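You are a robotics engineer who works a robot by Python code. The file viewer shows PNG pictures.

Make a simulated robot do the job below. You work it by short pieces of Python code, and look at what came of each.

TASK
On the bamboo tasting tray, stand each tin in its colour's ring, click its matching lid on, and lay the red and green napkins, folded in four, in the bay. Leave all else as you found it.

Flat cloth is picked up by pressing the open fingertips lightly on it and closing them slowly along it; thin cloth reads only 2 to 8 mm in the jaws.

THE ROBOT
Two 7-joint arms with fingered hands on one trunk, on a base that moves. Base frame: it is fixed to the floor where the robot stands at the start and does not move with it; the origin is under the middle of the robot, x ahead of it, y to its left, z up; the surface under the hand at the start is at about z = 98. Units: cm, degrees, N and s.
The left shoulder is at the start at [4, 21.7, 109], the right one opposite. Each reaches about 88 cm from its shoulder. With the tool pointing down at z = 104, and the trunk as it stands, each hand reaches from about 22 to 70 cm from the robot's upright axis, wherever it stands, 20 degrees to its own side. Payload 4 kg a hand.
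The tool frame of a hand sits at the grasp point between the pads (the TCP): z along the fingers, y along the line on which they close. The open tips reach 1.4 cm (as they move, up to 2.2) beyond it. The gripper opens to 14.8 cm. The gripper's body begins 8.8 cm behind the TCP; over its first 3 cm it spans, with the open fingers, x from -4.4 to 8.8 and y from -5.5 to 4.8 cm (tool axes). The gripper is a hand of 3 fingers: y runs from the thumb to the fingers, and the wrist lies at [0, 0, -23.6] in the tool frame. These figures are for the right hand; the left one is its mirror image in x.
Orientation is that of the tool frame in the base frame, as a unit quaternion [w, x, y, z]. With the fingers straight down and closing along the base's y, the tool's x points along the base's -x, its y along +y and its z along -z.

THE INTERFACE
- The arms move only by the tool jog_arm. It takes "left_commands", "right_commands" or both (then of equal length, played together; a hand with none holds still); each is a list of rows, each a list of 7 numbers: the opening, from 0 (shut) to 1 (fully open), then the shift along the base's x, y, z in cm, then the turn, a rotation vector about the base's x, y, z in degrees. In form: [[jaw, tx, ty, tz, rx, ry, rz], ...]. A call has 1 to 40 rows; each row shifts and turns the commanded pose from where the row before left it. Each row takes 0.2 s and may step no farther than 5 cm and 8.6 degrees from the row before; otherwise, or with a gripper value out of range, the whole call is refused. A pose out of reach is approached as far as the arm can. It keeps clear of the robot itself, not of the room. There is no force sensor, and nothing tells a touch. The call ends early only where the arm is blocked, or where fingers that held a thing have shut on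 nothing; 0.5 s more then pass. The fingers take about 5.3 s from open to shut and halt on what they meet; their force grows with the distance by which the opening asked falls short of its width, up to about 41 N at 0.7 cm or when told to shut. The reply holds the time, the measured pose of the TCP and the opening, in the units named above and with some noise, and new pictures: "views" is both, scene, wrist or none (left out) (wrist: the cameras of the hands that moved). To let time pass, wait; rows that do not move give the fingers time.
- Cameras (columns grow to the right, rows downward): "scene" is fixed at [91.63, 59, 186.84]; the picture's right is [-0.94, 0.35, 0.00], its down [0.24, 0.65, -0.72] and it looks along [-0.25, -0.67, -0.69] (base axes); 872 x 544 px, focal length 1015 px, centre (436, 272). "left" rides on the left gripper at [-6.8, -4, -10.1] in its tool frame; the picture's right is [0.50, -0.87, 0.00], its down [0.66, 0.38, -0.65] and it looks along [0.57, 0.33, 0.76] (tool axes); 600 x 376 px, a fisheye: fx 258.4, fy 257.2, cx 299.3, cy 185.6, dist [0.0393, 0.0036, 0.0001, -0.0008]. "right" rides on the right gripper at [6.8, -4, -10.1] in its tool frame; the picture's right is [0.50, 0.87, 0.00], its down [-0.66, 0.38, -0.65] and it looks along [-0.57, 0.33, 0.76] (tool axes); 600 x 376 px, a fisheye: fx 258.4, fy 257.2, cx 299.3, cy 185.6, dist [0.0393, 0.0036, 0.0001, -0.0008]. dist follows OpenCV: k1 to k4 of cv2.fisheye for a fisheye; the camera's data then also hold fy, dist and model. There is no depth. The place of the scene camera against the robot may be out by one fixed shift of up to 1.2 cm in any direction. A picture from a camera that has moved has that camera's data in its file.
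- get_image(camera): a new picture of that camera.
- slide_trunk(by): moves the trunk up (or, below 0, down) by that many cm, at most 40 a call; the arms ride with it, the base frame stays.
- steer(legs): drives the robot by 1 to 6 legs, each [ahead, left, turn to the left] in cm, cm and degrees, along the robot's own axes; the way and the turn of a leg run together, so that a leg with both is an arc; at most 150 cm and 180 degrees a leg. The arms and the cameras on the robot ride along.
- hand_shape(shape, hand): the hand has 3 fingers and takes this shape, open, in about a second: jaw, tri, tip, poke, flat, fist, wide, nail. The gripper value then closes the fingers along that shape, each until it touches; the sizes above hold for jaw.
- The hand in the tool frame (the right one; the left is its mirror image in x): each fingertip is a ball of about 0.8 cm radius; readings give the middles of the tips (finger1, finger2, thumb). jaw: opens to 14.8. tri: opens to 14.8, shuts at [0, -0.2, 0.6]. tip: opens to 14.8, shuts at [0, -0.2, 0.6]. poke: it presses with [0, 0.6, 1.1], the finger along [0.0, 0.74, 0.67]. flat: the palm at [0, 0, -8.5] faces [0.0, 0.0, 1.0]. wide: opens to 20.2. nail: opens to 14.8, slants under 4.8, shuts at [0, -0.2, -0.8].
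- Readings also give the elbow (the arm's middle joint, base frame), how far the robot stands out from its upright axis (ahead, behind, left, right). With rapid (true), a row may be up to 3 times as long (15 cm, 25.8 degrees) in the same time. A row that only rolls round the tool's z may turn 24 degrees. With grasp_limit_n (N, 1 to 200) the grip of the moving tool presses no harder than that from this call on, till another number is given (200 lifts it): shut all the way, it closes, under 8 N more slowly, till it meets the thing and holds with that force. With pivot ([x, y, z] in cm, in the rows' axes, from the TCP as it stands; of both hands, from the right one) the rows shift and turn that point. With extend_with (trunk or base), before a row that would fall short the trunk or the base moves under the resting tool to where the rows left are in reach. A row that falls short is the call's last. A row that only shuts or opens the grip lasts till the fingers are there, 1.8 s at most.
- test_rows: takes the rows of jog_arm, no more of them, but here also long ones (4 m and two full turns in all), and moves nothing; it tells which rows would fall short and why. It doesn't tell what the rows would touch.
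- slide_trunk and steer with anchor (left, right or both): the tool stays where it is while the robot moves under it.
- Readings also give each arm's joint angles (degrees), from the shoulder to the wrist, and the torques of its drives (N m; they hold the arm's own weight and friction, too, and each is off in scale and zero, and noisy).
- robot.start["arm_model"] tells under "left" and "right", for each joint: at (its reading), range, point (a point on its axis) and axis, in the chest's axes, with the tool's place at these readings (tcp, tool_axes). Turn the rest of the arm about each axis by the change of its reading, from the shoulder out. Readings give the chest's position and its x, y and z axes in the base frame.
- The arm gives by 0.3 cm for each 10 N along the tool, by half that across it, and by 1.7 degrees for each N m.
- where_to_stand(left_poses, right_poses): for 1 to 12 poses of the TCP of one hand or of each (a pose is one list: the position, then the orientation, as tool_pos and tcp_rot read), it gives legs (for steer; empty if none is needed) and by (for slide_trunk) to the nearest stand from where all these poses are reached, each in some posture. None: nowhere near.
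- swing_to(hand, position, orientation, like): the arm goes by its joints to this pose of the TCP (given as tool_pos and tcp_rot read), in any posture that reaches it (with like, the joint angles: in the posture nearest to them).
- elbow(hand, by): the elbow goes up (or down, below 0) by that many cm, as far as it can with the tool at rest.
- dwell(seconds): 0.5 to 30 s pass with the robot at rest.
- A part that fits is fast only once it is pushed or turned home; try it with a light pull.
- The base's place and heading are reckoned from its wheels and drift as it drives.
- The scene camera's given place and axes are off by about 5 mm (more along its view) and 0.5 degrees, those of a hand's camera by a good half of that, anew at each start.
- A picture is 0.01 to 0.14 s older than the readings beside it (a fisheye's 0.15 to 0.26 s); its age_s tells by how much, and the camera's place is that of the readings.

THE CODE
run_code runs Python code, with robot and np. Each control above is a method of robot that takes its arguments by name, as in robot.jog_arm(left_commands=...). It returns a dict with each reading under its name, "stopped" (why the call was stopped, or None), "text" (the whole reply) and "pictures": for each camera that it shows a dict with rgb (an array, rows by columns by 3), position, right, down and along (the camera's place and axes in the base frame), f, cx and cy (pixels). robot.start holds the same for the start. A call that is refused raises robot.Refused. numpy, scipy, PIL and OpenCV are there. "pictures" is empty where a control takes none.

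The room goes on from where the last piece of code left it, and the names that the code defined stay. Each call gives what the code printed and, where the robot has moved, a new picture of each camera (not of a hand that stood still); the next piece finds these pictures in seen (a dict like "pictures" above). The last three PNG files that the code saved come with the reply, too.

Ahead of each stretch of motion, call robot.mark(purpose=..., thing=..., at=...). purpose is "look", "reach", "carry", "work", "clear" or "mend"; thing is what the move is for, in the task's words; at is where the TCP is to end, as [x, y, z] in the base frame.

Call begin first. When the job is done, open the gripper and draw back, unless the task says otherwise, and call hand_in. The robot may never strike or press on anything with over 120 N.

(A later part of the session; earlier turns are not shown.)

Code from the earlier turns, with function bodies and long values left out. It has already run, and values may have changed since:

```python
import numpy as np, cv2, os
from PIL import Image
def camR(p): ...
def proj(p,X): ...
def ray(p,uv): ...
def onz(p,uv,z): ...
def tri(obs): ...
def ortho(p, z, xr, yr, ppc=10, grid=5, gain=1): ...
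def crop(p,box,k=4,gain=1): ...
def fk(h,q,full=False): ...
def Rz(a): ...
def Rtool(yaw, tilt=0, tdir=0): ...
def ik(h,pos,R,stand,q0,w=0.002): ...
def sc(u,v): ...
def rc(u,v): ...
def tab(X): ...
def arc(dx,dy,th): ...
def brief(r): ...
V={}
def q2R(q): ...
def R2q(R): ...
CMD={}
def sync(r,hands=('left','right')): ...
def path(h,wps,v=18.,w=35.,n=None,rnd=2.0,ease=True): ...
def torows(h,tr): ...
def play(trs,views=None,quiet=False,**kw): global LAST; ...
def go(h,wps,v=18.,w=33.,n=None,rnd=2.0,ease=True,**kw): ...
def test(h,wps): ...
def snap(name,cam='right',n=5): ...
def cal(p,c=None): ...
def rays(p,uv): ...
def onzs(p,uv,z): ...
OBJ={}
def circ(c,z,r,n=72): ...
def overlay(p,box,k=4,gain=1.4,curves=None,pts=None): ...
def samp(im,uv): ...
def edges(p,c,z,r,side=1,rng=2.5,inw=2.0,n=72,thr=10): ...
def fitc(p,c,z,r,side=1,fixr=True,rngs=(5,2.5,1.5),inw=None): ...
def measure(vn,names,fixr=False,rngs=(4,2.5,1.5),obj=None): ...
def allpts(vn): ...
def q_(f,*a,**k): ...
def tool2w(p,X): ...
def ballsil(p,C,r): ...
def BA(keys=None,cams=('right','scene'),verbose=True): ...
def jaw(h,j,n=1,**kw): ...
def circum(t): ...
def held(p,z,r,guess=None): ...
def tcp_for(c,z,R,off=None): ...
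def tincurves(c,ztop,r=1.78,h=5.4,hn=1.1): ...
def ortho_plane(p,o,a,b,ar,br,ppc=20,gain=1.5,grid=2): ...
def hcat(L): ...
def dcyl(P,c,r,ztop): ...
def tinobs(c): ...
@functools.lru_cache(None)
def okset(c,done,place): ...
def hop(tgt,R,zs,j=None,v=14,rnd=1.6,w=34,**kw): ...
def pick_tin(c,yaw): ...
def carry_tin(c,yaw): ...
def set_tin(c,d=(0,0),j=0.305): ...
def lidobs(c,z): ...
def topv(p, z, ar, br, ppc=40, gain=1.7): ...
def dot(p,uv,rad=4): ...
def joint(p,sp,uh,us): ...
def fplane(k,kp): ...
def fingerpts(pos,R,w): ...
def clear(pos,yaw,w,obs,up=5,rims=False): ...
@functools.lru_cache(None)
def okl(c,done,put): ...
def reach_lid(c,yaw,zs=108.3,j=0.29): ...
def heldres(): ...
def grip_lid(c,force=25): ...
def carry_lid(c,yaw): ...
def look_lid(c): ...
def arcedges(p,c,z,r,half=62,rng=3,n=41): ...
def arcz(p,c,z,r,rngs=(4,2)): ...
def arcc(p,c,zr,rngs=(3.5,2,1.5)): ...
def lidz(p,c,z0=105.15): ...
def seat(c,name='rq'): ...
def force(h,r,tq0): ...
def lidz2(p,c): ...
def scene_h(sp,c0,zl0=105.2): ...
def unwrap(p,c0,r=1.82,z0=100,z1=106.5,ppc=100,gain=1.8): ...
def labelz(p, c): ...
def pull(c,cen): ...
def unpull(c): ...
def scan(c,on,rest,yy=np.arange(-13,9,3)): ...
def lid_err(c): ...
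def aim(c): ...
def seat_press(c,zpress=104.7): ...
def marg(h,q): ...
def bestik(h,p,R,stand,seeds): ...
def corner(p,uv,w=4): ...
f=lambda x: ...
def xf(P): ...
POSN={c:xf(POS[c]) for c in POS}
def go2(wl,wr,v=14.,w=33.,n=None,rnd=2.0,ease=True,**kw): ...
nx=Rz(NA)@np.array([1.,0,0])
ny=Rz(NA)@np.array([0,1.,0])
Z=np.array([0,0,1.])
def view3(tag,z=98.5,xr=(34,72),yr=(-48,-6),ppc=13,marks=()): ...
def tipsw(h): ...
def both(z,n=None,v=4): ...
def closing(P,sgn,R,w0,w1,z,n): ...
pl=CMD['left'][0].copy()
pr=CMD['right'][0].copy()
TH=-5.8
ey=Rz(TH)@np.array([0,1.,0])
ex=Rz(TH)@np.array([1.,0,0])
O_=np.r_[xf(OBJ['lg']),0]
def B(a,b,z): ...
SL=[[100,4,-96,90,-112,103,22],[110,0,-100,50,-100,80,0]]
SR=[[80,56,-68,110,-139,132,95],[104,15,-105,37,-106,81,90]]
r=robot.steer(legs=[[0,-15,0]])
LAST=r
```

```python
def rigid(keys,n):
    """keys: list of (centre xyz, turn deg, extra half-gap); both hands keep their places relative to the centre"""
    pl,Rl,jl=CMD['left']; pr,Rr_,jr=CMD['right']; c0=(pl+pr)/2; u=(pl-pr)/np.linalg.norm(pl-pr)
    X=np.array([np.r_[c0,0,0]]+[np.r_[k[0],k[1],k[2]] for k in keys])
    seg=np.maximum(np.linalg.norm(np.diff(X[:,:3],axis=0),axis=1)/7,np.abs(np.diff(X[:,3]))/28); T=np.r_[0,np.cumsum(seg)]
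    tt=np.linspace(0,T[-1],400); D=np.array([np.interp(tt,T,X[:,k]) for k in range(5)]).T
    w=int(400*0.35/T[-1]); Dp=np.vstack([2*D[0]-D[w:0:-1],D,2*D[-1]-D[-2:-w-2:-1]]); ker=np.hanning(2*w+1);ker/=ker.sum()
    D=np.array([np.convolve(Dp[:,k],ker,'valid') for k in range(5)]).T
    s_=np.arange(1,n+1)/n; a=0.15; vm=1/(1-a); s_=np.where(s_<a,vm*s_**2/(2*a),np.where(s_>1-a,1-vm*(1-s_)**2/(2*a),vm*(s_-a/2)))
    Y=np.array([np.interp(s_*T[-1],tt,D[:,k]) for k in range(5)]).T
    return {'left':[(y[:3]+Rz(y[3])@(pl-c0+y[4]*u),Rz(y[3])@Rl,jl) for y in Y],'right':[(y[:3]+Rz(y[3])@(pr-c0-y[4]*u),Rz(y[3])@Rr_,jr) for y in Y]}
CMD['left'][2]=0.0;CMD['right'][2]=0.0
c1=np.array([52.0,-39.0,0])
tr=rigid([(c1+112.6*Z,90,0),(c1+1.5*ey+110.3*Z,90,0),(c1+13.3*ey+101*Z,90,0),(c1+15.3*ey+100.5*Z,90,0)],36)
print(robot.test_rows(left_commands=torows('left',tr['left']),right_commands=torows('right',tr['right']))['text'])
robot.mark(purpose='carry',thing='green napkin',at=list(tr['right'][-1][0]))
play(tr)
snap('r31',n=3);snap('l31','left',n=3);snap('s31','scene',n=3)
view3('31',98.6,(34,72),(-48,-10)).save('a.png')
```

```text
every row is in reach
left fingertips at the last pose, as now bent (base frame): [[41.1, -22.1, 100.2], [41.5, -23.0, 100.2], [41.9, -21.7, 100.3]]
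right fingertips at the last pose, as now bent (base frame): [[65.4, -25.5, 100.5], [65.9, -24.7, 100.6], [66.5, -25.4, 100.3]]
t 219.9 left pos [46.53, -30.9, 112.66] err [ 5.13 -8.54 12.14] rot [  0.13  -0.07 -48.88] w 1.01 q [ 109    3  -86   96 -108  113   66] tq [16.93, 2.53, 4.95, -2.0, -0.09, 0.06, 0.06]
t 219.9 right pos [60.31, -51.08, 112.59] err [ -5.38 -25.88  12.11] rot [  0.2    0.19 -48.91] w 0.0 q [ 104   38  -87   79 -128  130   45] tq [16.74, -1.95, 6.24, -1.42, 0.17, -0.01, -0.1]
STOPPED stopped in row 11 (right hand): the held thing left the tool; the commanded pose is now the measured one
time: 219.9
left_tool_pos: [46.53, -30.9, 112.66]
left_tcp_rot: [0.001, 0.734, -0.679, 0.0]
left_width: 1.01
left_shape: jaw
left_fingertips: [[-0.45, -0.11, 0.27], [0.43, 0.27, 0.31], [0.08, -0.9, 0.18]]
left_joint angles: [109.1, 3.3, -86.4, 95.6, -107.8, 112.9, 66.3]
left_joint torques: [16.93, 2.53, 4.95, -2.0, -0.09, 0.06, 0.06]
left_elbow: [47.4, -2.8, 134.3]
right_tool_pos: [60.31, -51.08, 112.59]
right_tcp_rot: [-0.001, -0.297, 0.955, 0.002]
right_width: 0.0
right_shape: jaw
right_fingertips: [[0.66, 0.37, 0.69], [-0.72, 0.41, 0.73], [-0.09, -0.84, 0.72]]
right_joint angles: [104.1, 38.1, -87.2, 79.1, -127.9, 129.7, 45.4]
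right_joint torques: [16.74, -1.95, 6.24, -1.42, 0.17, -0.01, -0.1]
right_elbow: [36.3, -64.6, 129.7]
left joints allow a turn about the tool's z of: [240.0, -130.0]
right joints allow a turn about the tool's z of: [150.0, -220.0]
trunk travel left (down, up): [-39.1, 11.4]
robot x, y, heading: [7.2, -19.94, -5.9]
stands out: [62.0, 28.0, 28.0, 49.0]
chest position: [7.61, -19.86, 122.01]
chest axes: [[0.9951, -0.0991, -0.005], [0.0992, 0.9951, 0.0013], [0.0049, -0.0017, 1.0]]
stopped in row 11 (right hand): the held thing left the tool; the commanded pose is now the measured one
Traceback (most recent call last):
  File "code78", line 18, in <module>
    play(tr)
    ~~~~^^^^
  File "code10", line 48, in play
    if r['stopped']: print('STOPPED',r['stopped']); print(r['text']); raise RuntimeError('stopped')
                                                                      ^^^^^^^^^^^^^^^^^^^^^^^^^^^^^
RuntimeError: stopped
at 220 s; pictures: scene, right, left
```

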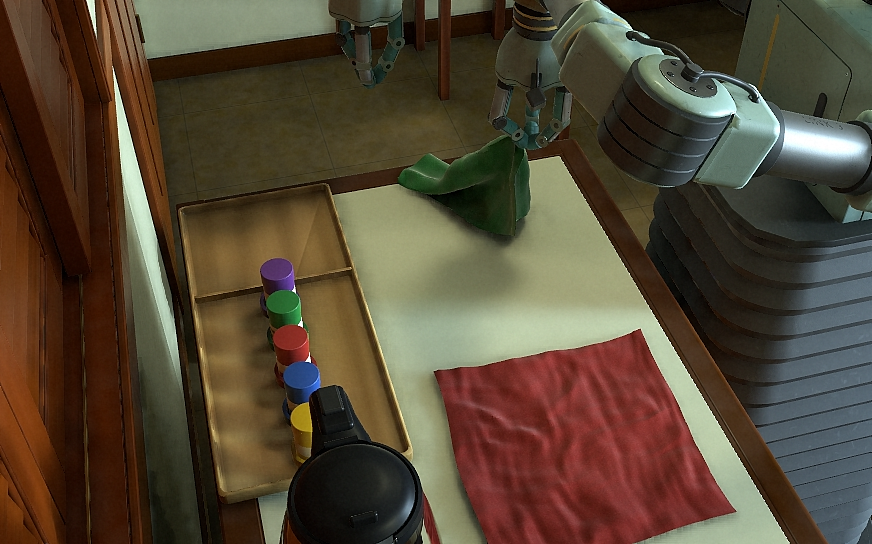

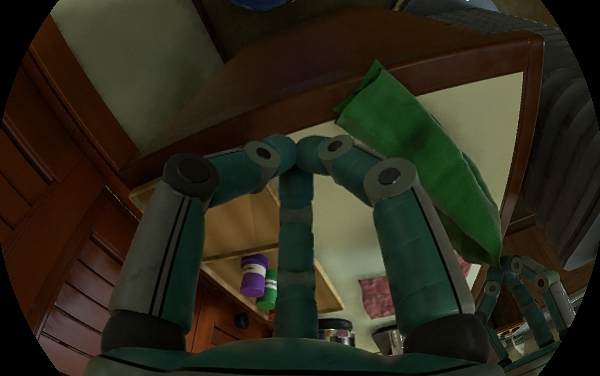

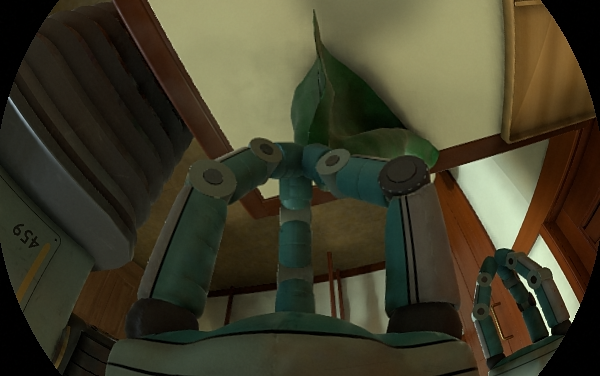

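```python
sync(LAST); CMD['left'][2]=0.0; CMD['right'][2]=0.0
snap('r31',n=4);snap('l31','left',n=4);snap('s31','scene',n=4)
crop(V['s31'],(380,110,560,260),7,1.6).save('a.png')
hcat([crop(V['r31'],(320,45,520,285),4,2),crop(V['l31'],(270,0,460,200),4,2)]).save('b.png')
view3('31',98.5,(30,70),(-56,-18)).save('c.png')
```

```text
at 220 s; pictures: a.png, b.png, c.png
```

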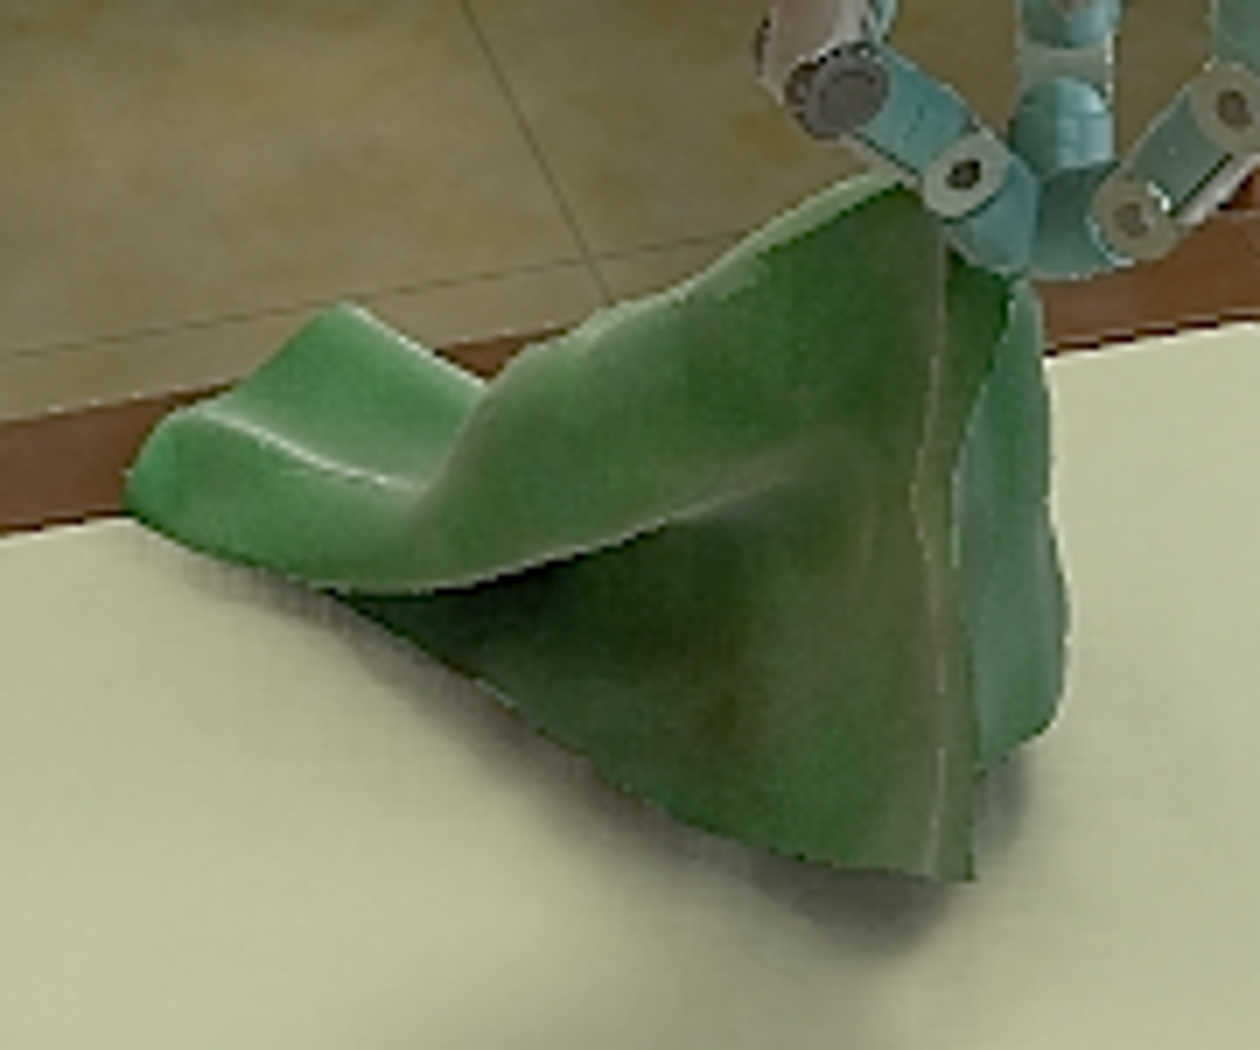

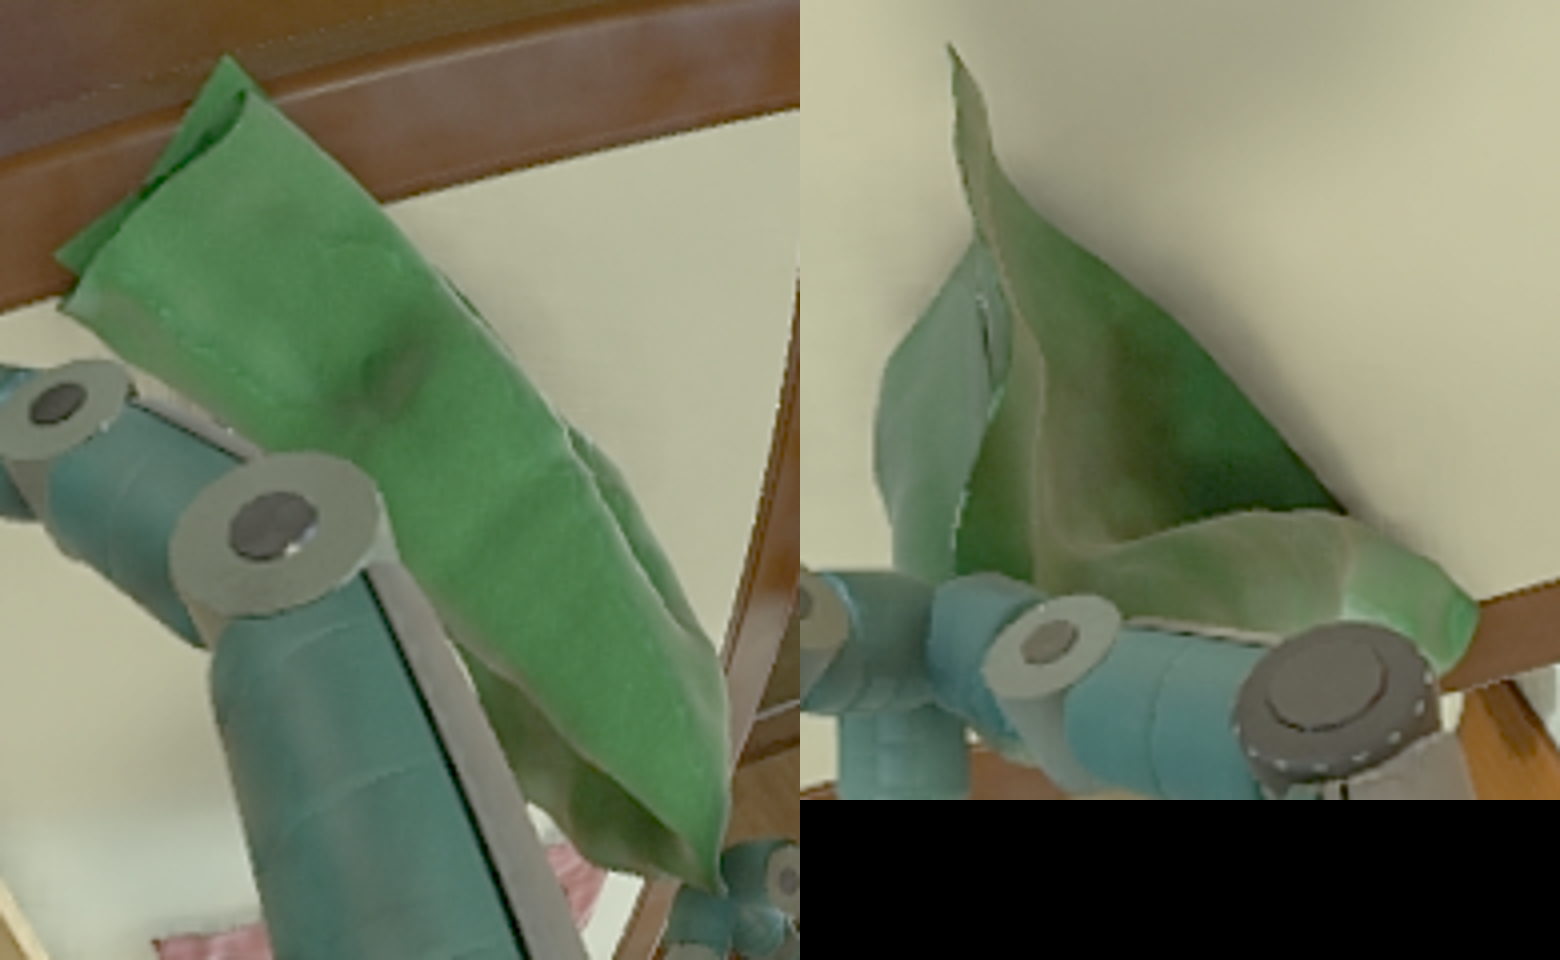

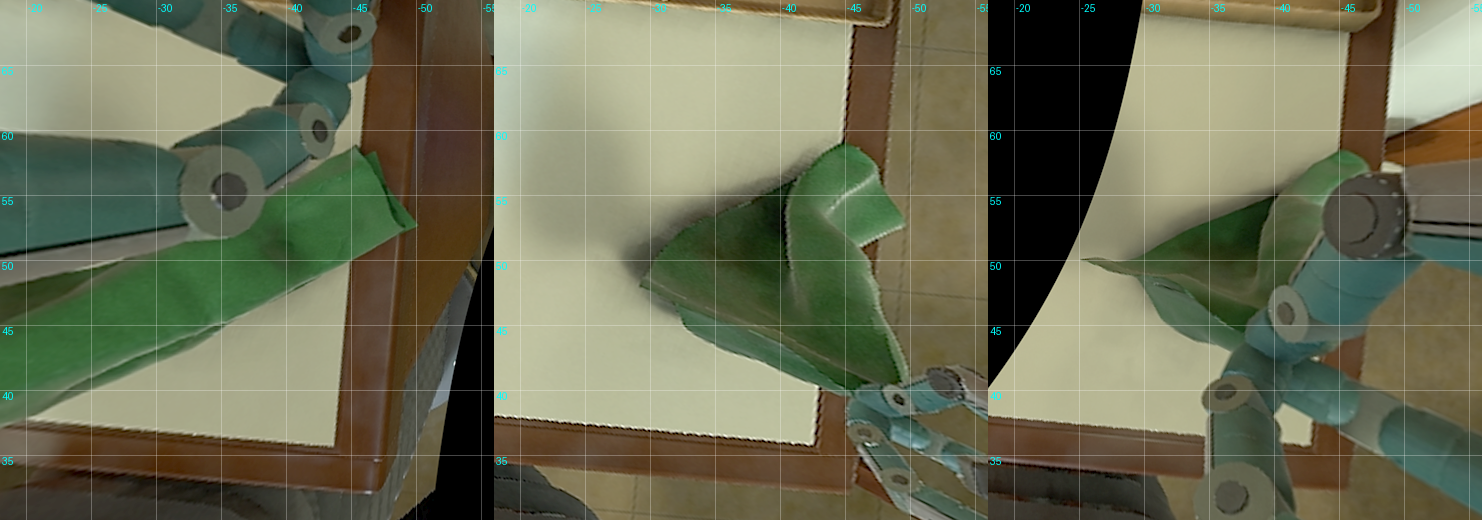

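```python
for k,c in (('r','right'),('l','left'),('s','scene')): snap(k+'M0',c,5)
Image.fromarray(V['sM0']['rgb']).resize((1744,1088),Image.BICUBIC).save('s.png')
crop(V['rM0'],(0,0,600,376),2,1.4).save('r.png')
crop(V['lM0'],(0,0,600,376),2,1.4).save('l.png')
brief(LAST)
```

```text
stopped stopped in row 11 (right hand): the held thing left the tool; the commanded pose is now the measured one; time 219.9; right_tool_pos [60.31, -51.08, 112.59]; right_tcp_rot [-0.001, -0.297, 0.955, 0.002]; right_width 0.0; right_joint angles [104.1, 38.1, -87.2, 79.1, -127.9, 129.7, 45.4]; left_tool_pos [46.53, -30.9, 112.66]; left_tcp_rot [0.001, 0.734, -0.679, 0.0]; left_width 1.01; left_joint angles [109.1, 3.3, -86.4, 95.6, -107.8, 112.9, 66.3]; robot x, y, heading [7.2, -19.94, -5.9]; chest position [7.61, -19.86, 122.01];
at 220 s; pictures: s.png, r.png, l.png
```

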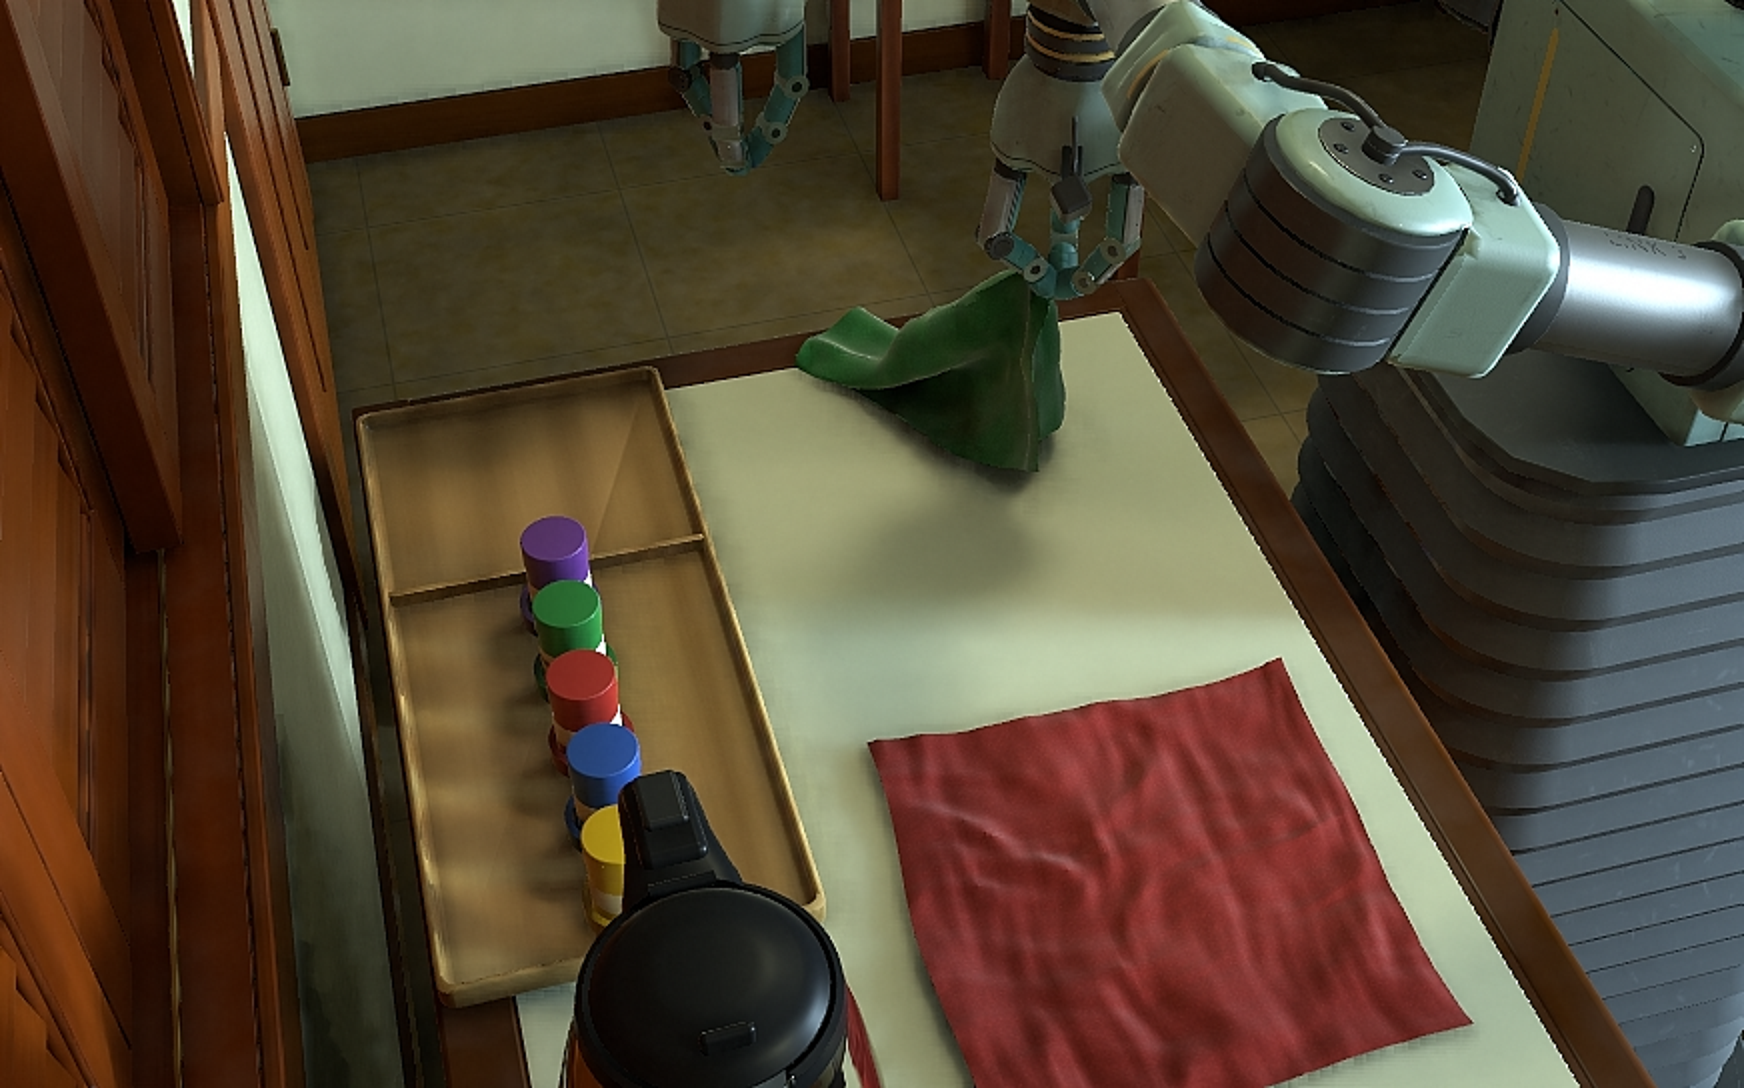

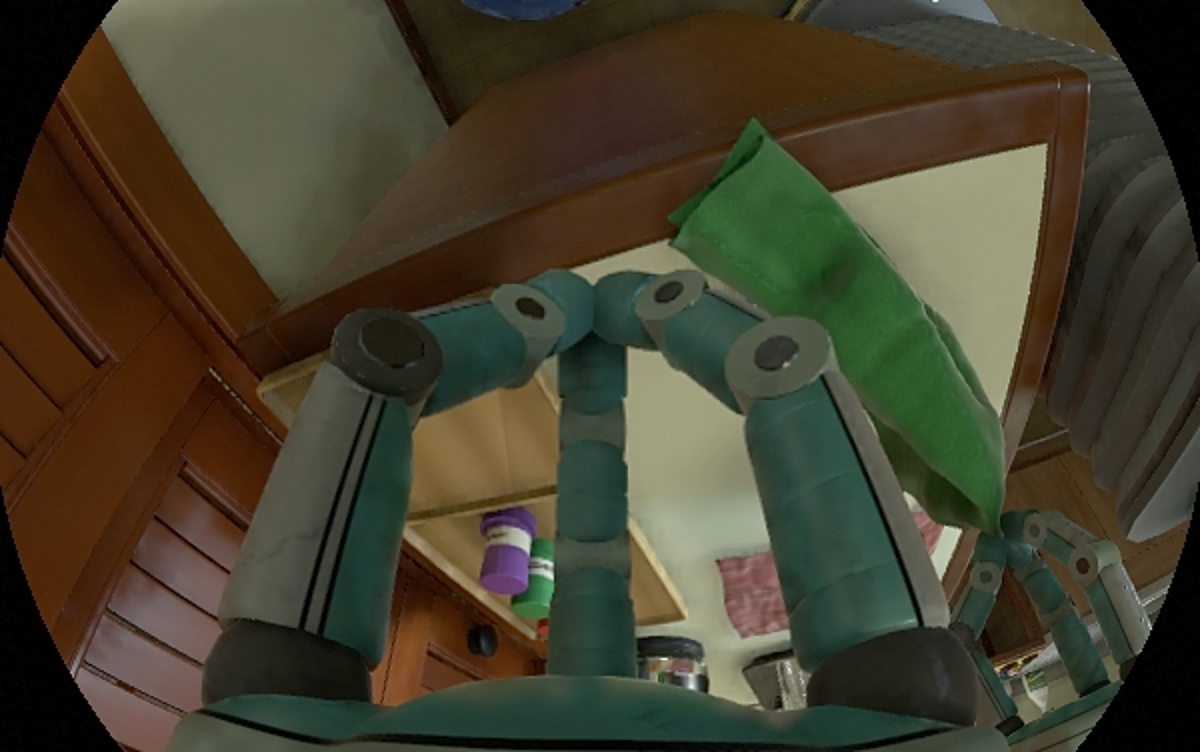

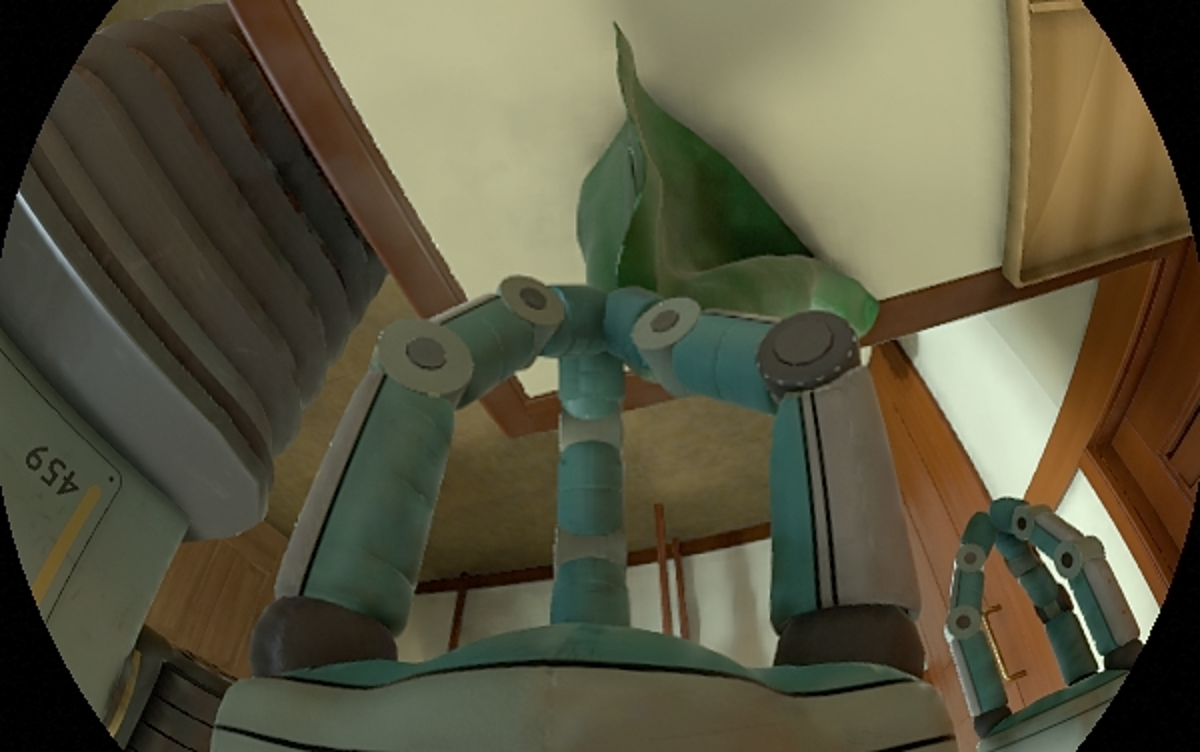

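```python
crop(V['rM0'],(320,45,520,285),5,1.5).save('r.png')
crop(V['sM0'],(385,125,545,250),8,1.8).save('s.png')
crop(V['lM0'],(270,0,450,180),6,1.6).save('l.png')
```

```text
at 220 s; pictures: r.png, s.png, l.png
```

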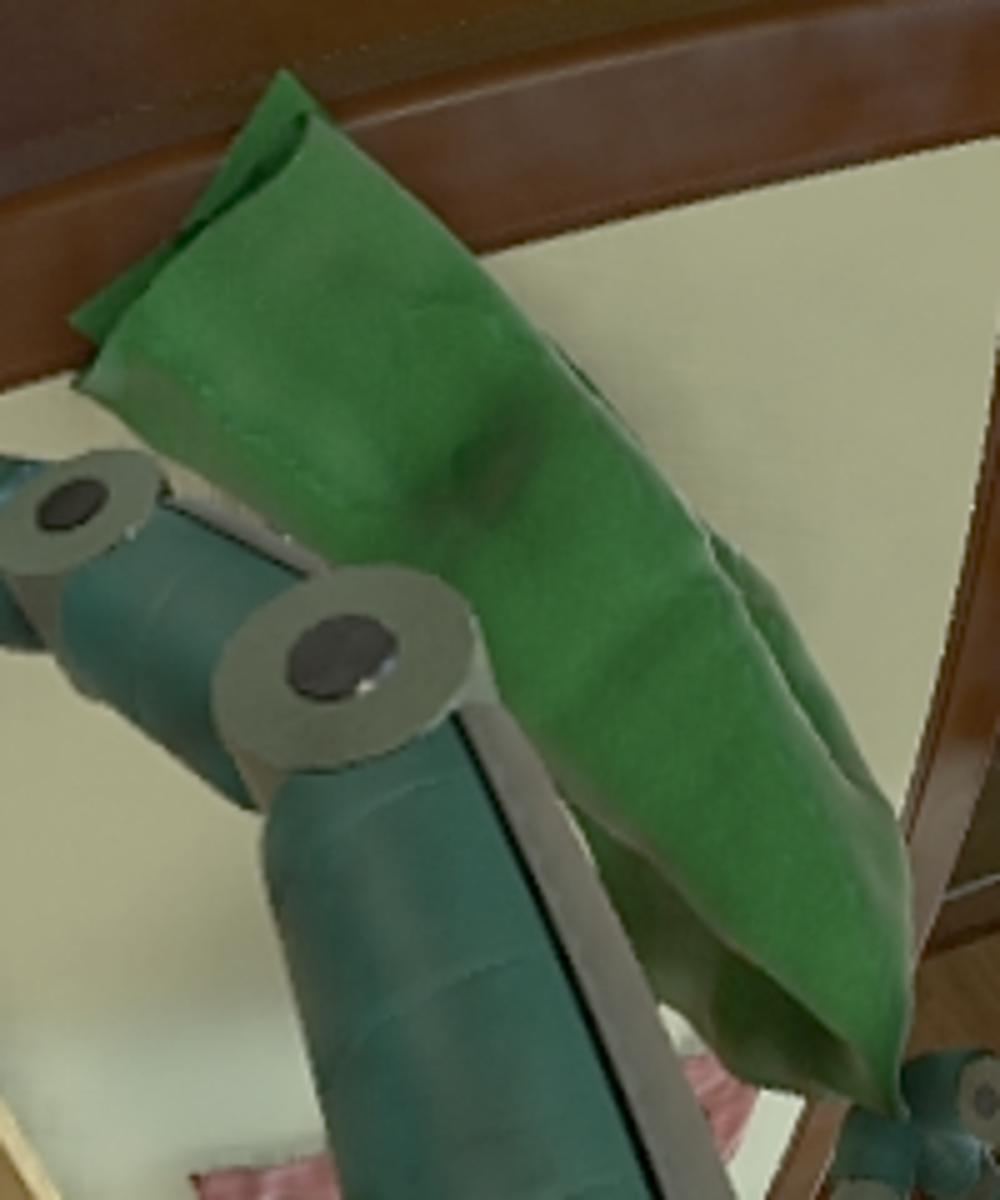

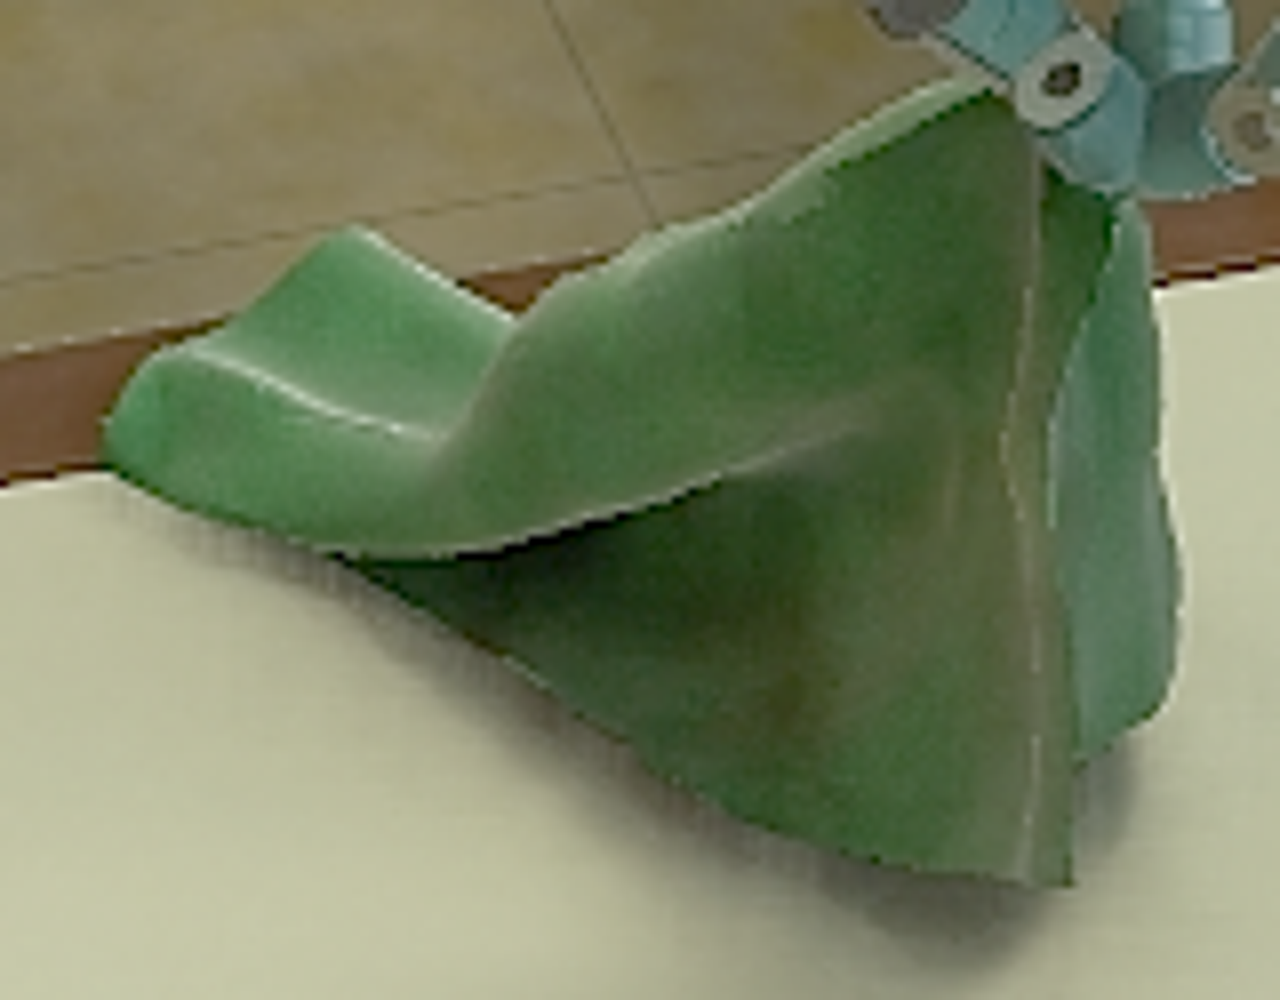

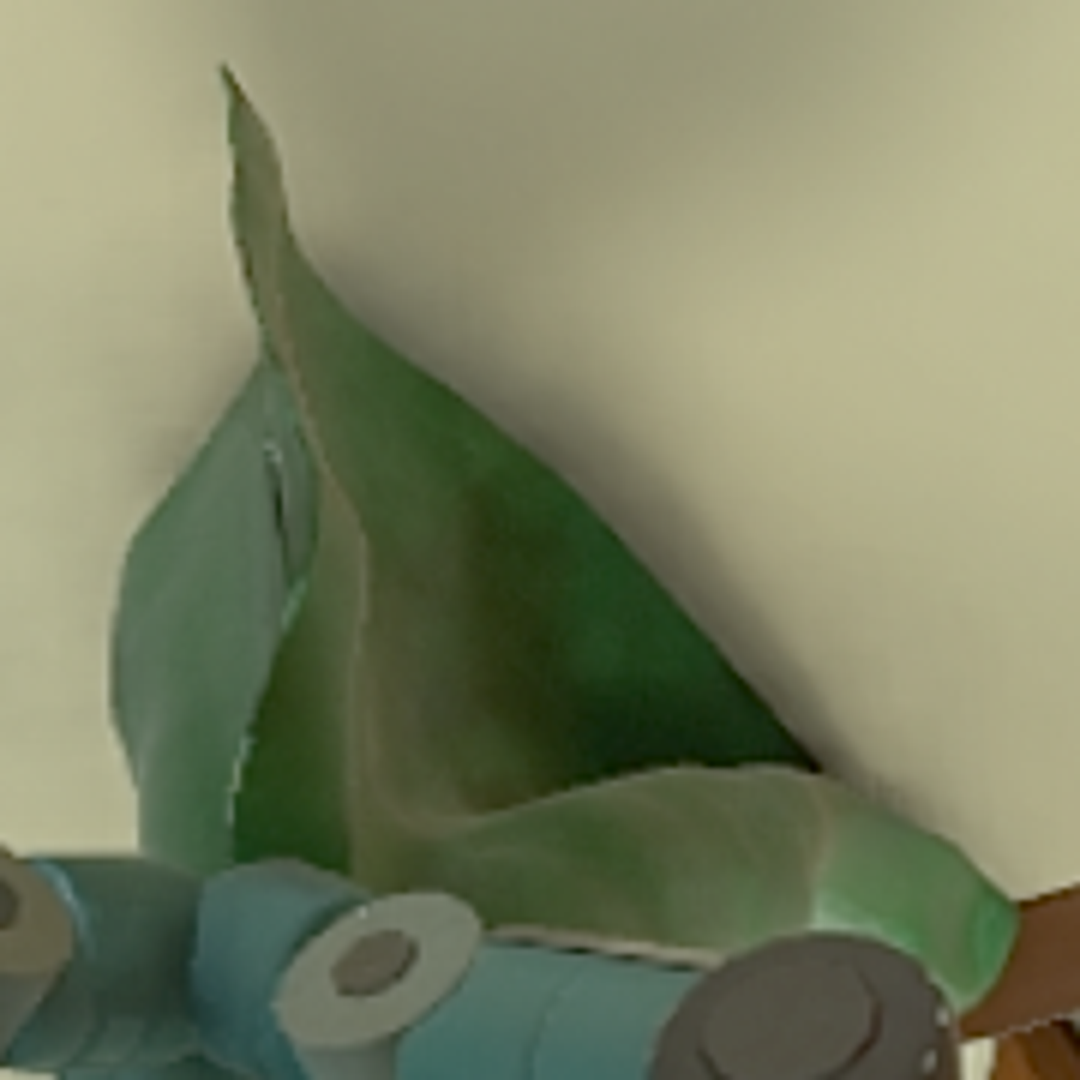

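```python
pr,ps,pl=cal(V['rM0']),cal(V['sM0']),cal(V['lM0'])
def R_(u,v): return np.array([320+u/5-0.5,45+v/5-0.5])
def S_(u,v): return np.array([385+u/8-0.5,125+v/8-0.5])
def L_(u,v): return np.array([270+u/6-0.5,v/6-0.5])
print('crease end',tri([(pr,R_(305,112)),(ps,S_(355,228))]))
print('alt corner',tri([(pr,R_(283,68)),(ps,S_(355,228))]))
print('bend',tri([(pr,R_(75,385)),(ps,S_(105,445))]))
print('bend2',tri([(pr,R_(100,350)),(ps,S_(175,348))]))
print('near corner',tri([(pl,L_(224,64)),(ps,S_(1073,885))]))
for uv in [(283,68),(68,320),(75,385),(305,112)]:
    print(uv,[onz(pr,R_(*uv),z).round(1) for z in (98.4,99.4,100.4)])
print(pr['position'],pl['position'])
view3('M0',98.6,(30,72),(-56,-8),12).save('o.png')
```

```text
crease end (array([ 52.72, -49.26,  98.73]), [np.float64(0.12755528896831866), np.float64(0.1275552889683348)])
alt corner (array([ 52.59, -50.01,  98.12]), [np.float64(0.020522579302444752), np.float64(0.020522579302447587)])
bend (array([ 58.84, -45.35,  98.49]), [np.float64(0.029432559105161352), np.float64(0.029432559105161866)])
bend2 (array([ 57.64, -46.29,  99.51]), [np.float64(0.37382762529123703), np.float64(0.37382762529123736)])
near corner (array([ 50.12, -24.88, 102.78]), [np.float64(0.054319086131633235), np.float64(0.05431908613163053)])
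(283, 68) [array([ 52.7, -50.1,  98.4]), array([ 52.8, -50.4,  99.4]), array([ 53. , -50.7, 100.4])]
(68, 320) [array([ 58.4, -46.8,  98.4]), array([ 58.3, -47.2,  99.4]), array([ 58.3, -47.7, 100.4])]
(75, 385) [array([ 58.8, -45.3,  98.4]), array([ 58.7, -45.8,  99.4]), array([ 58.7, -46.3, 100.4])]
(305, 112) [array([ 52.5, -49.1,  98.4]), array([ 52.7, -49.5,  99.4]), array([ 52.9, -49.8, 100.4])]
[ 56.97 -57.89 122.74] [ 49.98 -23.83 122.74]
at 220 s; pictures: o.png
```

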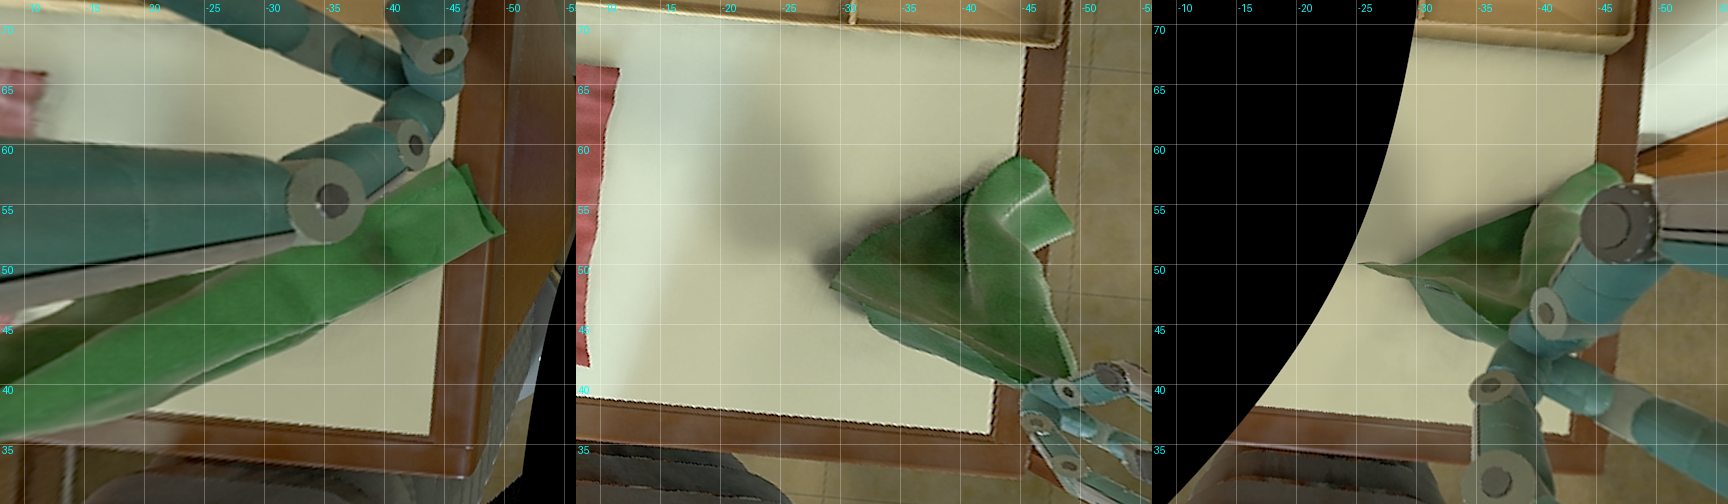

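```python
print([ (j['range']) for j in robot.start['arm_model']['left']['joints']] if 'joints' in robot.start['arm_model']['left'] else robot.start['arm_model']['left'])
print(SL,SR)
ST=(7.2,-19.94,-5.9,122.0)
ql=LAST['left_joint angles'];qr=LAST['right_joint angles']
for p,R in [((54,-30,130),Rtool(94.5)),((54,-30,130),Rtool(94.5,25,-30)),((54,-30,130),Rtool(60,25,-30)),((54,-30,130),Rtool(20,25,-30)),((64,-28,112),Rtool(-35)),((64,-28,101),Rtool(-35)),((40,-26,112),Rtool(144))]:
    print('L',p,bestik('left',np.array(p,float),R,ST,[ql]))
for az in (0,30,60,90,120):
  for tilt in (45,65):
    print('R',az,tilt,[bestik('right',np.array((53,-33,106.)),Rtool(az+d,tilt,az),ST,[qr]+list(SR)) for d in (0,180)])
```

```text
{'at': [137.02, 9.4, -101.21, 67.0, -95.4, 133.52, -80.27], 'range': [[-66.0, 170.0], [-23.0, 147.0], [-147.0, 147.0], [2.0, 144.0], [-164.0, 164.0], [-164.0, 164.0], [-172.0, 172.0]], 'point': [[3.57, 14.78, 0.08], [3.57, 21.8, 0.07], [10.91, 23.6, 8.0], [28.79, 24.89, 26.48], [34.73, 19.13, 30.91], [44.04, 3.51, 36.02], [44.08, 3.51, 30.52]], 'axis': [[0.0, -1.0, 0.0013], [-0.7343, 0.0009, 0.6789], [-0.6697, -0.1643, -0.7242], [0.6987, 0.1908, -0.6895], [-0.4931, 0.8267, -0.2709], [0.1433, 0.8542, 0.4997], [-0.0068, 0.0017, 1.0]], 'slides': [False, False, False, False, False, False, False], 'tcp': [44.2, 3.48, 12.46], 'tool_axes': [[-1.0, 0.0004, -0.0068], [0.0004, 1.0, -0.0017], [0.0068, -0.0017, -1.0]]}
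[[100, 4, -96, 90, -112, 103, 22], [110, 0, -100, 50, -100, 80, 0]] [[80, 56, -68, 110, -139, 132, 95], [104, 15, -105, 37, -106, 81, 90]]
L (54, -30, 130) [ 128   -4  -96   54 -103  133   22] e0.0 m19 elz144
L (54, -30, 130) [ 125   10  -82   88 -112  110   57] e0.0 m33 elz143
L (54, -30, 130) [ 126   10  -84   88 -109  107   24] e0.0 m33 elz144
L (54, -30, 130) [ 128   10  -87   88 -107  105  -16] e0.0 m33 elz145
L (64, -28, 112) [ 110   -1 -103   55 -102  111 -102] e0.0 m22 elz134
L (64, -28, 101) [ 100    1 -105   62 -105   99  -91] e0.0 m24 elz128
L (40, -26, 112) [ 102    8  -77  115 -114  122  127] e0.0 m29 elz131
R 0 45 ['[ 108   28 -109  140 -162  103  170] e0.3 m2 elz132', '[ 112   26 -114  140 -161   99   -3] e0.0 m3 elz134']
R 0 65 ['[ 113   27 -111  140 -162  101  170] e6.6 m2 elz134', '[ 137  -12 -145  142 -162   86   51] e4.2 m2 elz146']
R 30 45 ['[  91   46  -90  139 -151   79  132] e0.0 m5 elz123', '[ 106   45 -108  139 -150   67  -34] e0.0 m5 elz129']
R 30 65 ['[  40   45  -39  142 -162   79  103] e2.0 m2 elz103', '[ 65  53 -75 142  43 -68 170] e1.3 m2 elz113']
R 60 45 ['[  63   47  -53  125 -123   81   71] e0.0 m19 elz112', '[ 127   41 -141  125   97  -12  102] e0.1 m6 elz138']
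R 60 65 ['[  41   49  -38  126 -116   60   66] e0.0 m18 elz105', '[ 108   55 -128  126    8   -3  170] e0.0 m2 elz128']
R 90 45 ['[  68   43  -56  104 -100   91   24] e0.0 m40 elz113', '[ 123   35 -142  104  -20   43  170] e0.0 m2 elz137']
R 90 65 ['[ 51  42 -40 101 -90  86  13] e0.0 m43 elz106', '[  94   51 -108  101  -34   52  170] e0.0 m2 elz123']
R 120 45 ['[ 88  35 -86  83 -79 101 -21] e0.0 m58 elz121', '[  64   24  -40   83 -130  143  149] e0.0 m21 elz110']
R 120 65 ['[ 77  34 -77  72 -73 110 -34] e0.0 m54 elz116', '[ 88  35 -98  72 -55 102 140] e0.0 m32 elz121']
at 220 s; pictures: none, as the robot has not moved
```

```python
wl=[((49,-30,120),Rtool(94.5,8,-30),0),((54,-28,131),Rtool(94.5,20,-30),0)]
wr=[((56,-51,113),Rtool(55,25,75),0.2),((50,-46,110.5),Rtool(75,55,75),0.4)]
n=22
print(robot.test_rows(left_commands=torows('left',path('left',wl,n=n,rnd=5)),right_commands=torows('right',path('right',wr,n=n,rnd=5)))['text'])
```

```text
every row is in reach
left fingertips at the last pose, as now bent (base frame): [[54.1, -27.7, 130.6], [53.8, -28.5, 130.7], [54.9, -27.9, 131.0]]
right fingertips at the last pose, as now bent (base frame): [[49.7, -45.7, 109.6], [49.9, -45.0, 110.7], [50.9, -45.7, 110.2]]
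at 220 s; pictures: scene
```

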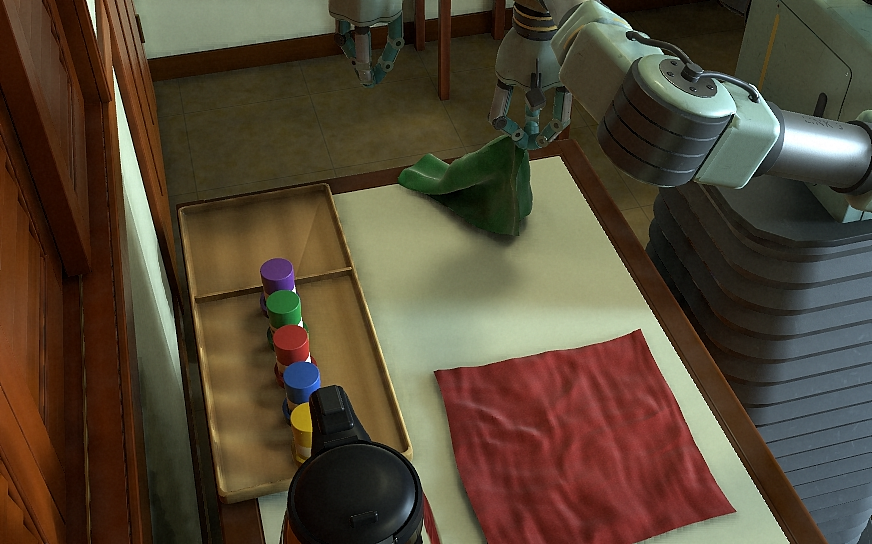

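```python
robot.mark(purpose="mend",thing="green napkin",at=[54,-28,131])
go2(wl,wr,n=22,rnd=5)
def look(tag,n=4):
    for k,c in (('r','right'),('l','left'),('s','scene')): snap(k+tag,c,n)
look('M1')
crop(V['sM1'],(370,0,600,260),4,1.7).save('s.png')
crop(V['rM1'],(0,0,600,376),2,1.4).save('r.png')
crop(V['lM1'],(0,0,600,376),2,1.4).save('l.png')
```

```text
t 225.0 left pos [53.99, -28.02, 130.99] err [-0.01 -0.02 -0.01] rot [-0.14  0.03 -0.16] w 1.01 q [ 127   11  -84   84 -108  114   50] tq [15.94, 3.76, 4.14, -3.19, -0.45, -0.38, 0.02]
t 225.0 right pos [49.99, -46.02, 110.53] err [-0.01 -0.02  0.03] rot [ 0.21 -0.04 -0.11] w 5.84 q [ 60  68 -47 110 -80  79  22] tq [10.79, 7.54, 6.68, -0.18, 0.68, -0.26, -0.15]
at 226 s; pictures: scene, right, left, s.png, r.png, l.png
```

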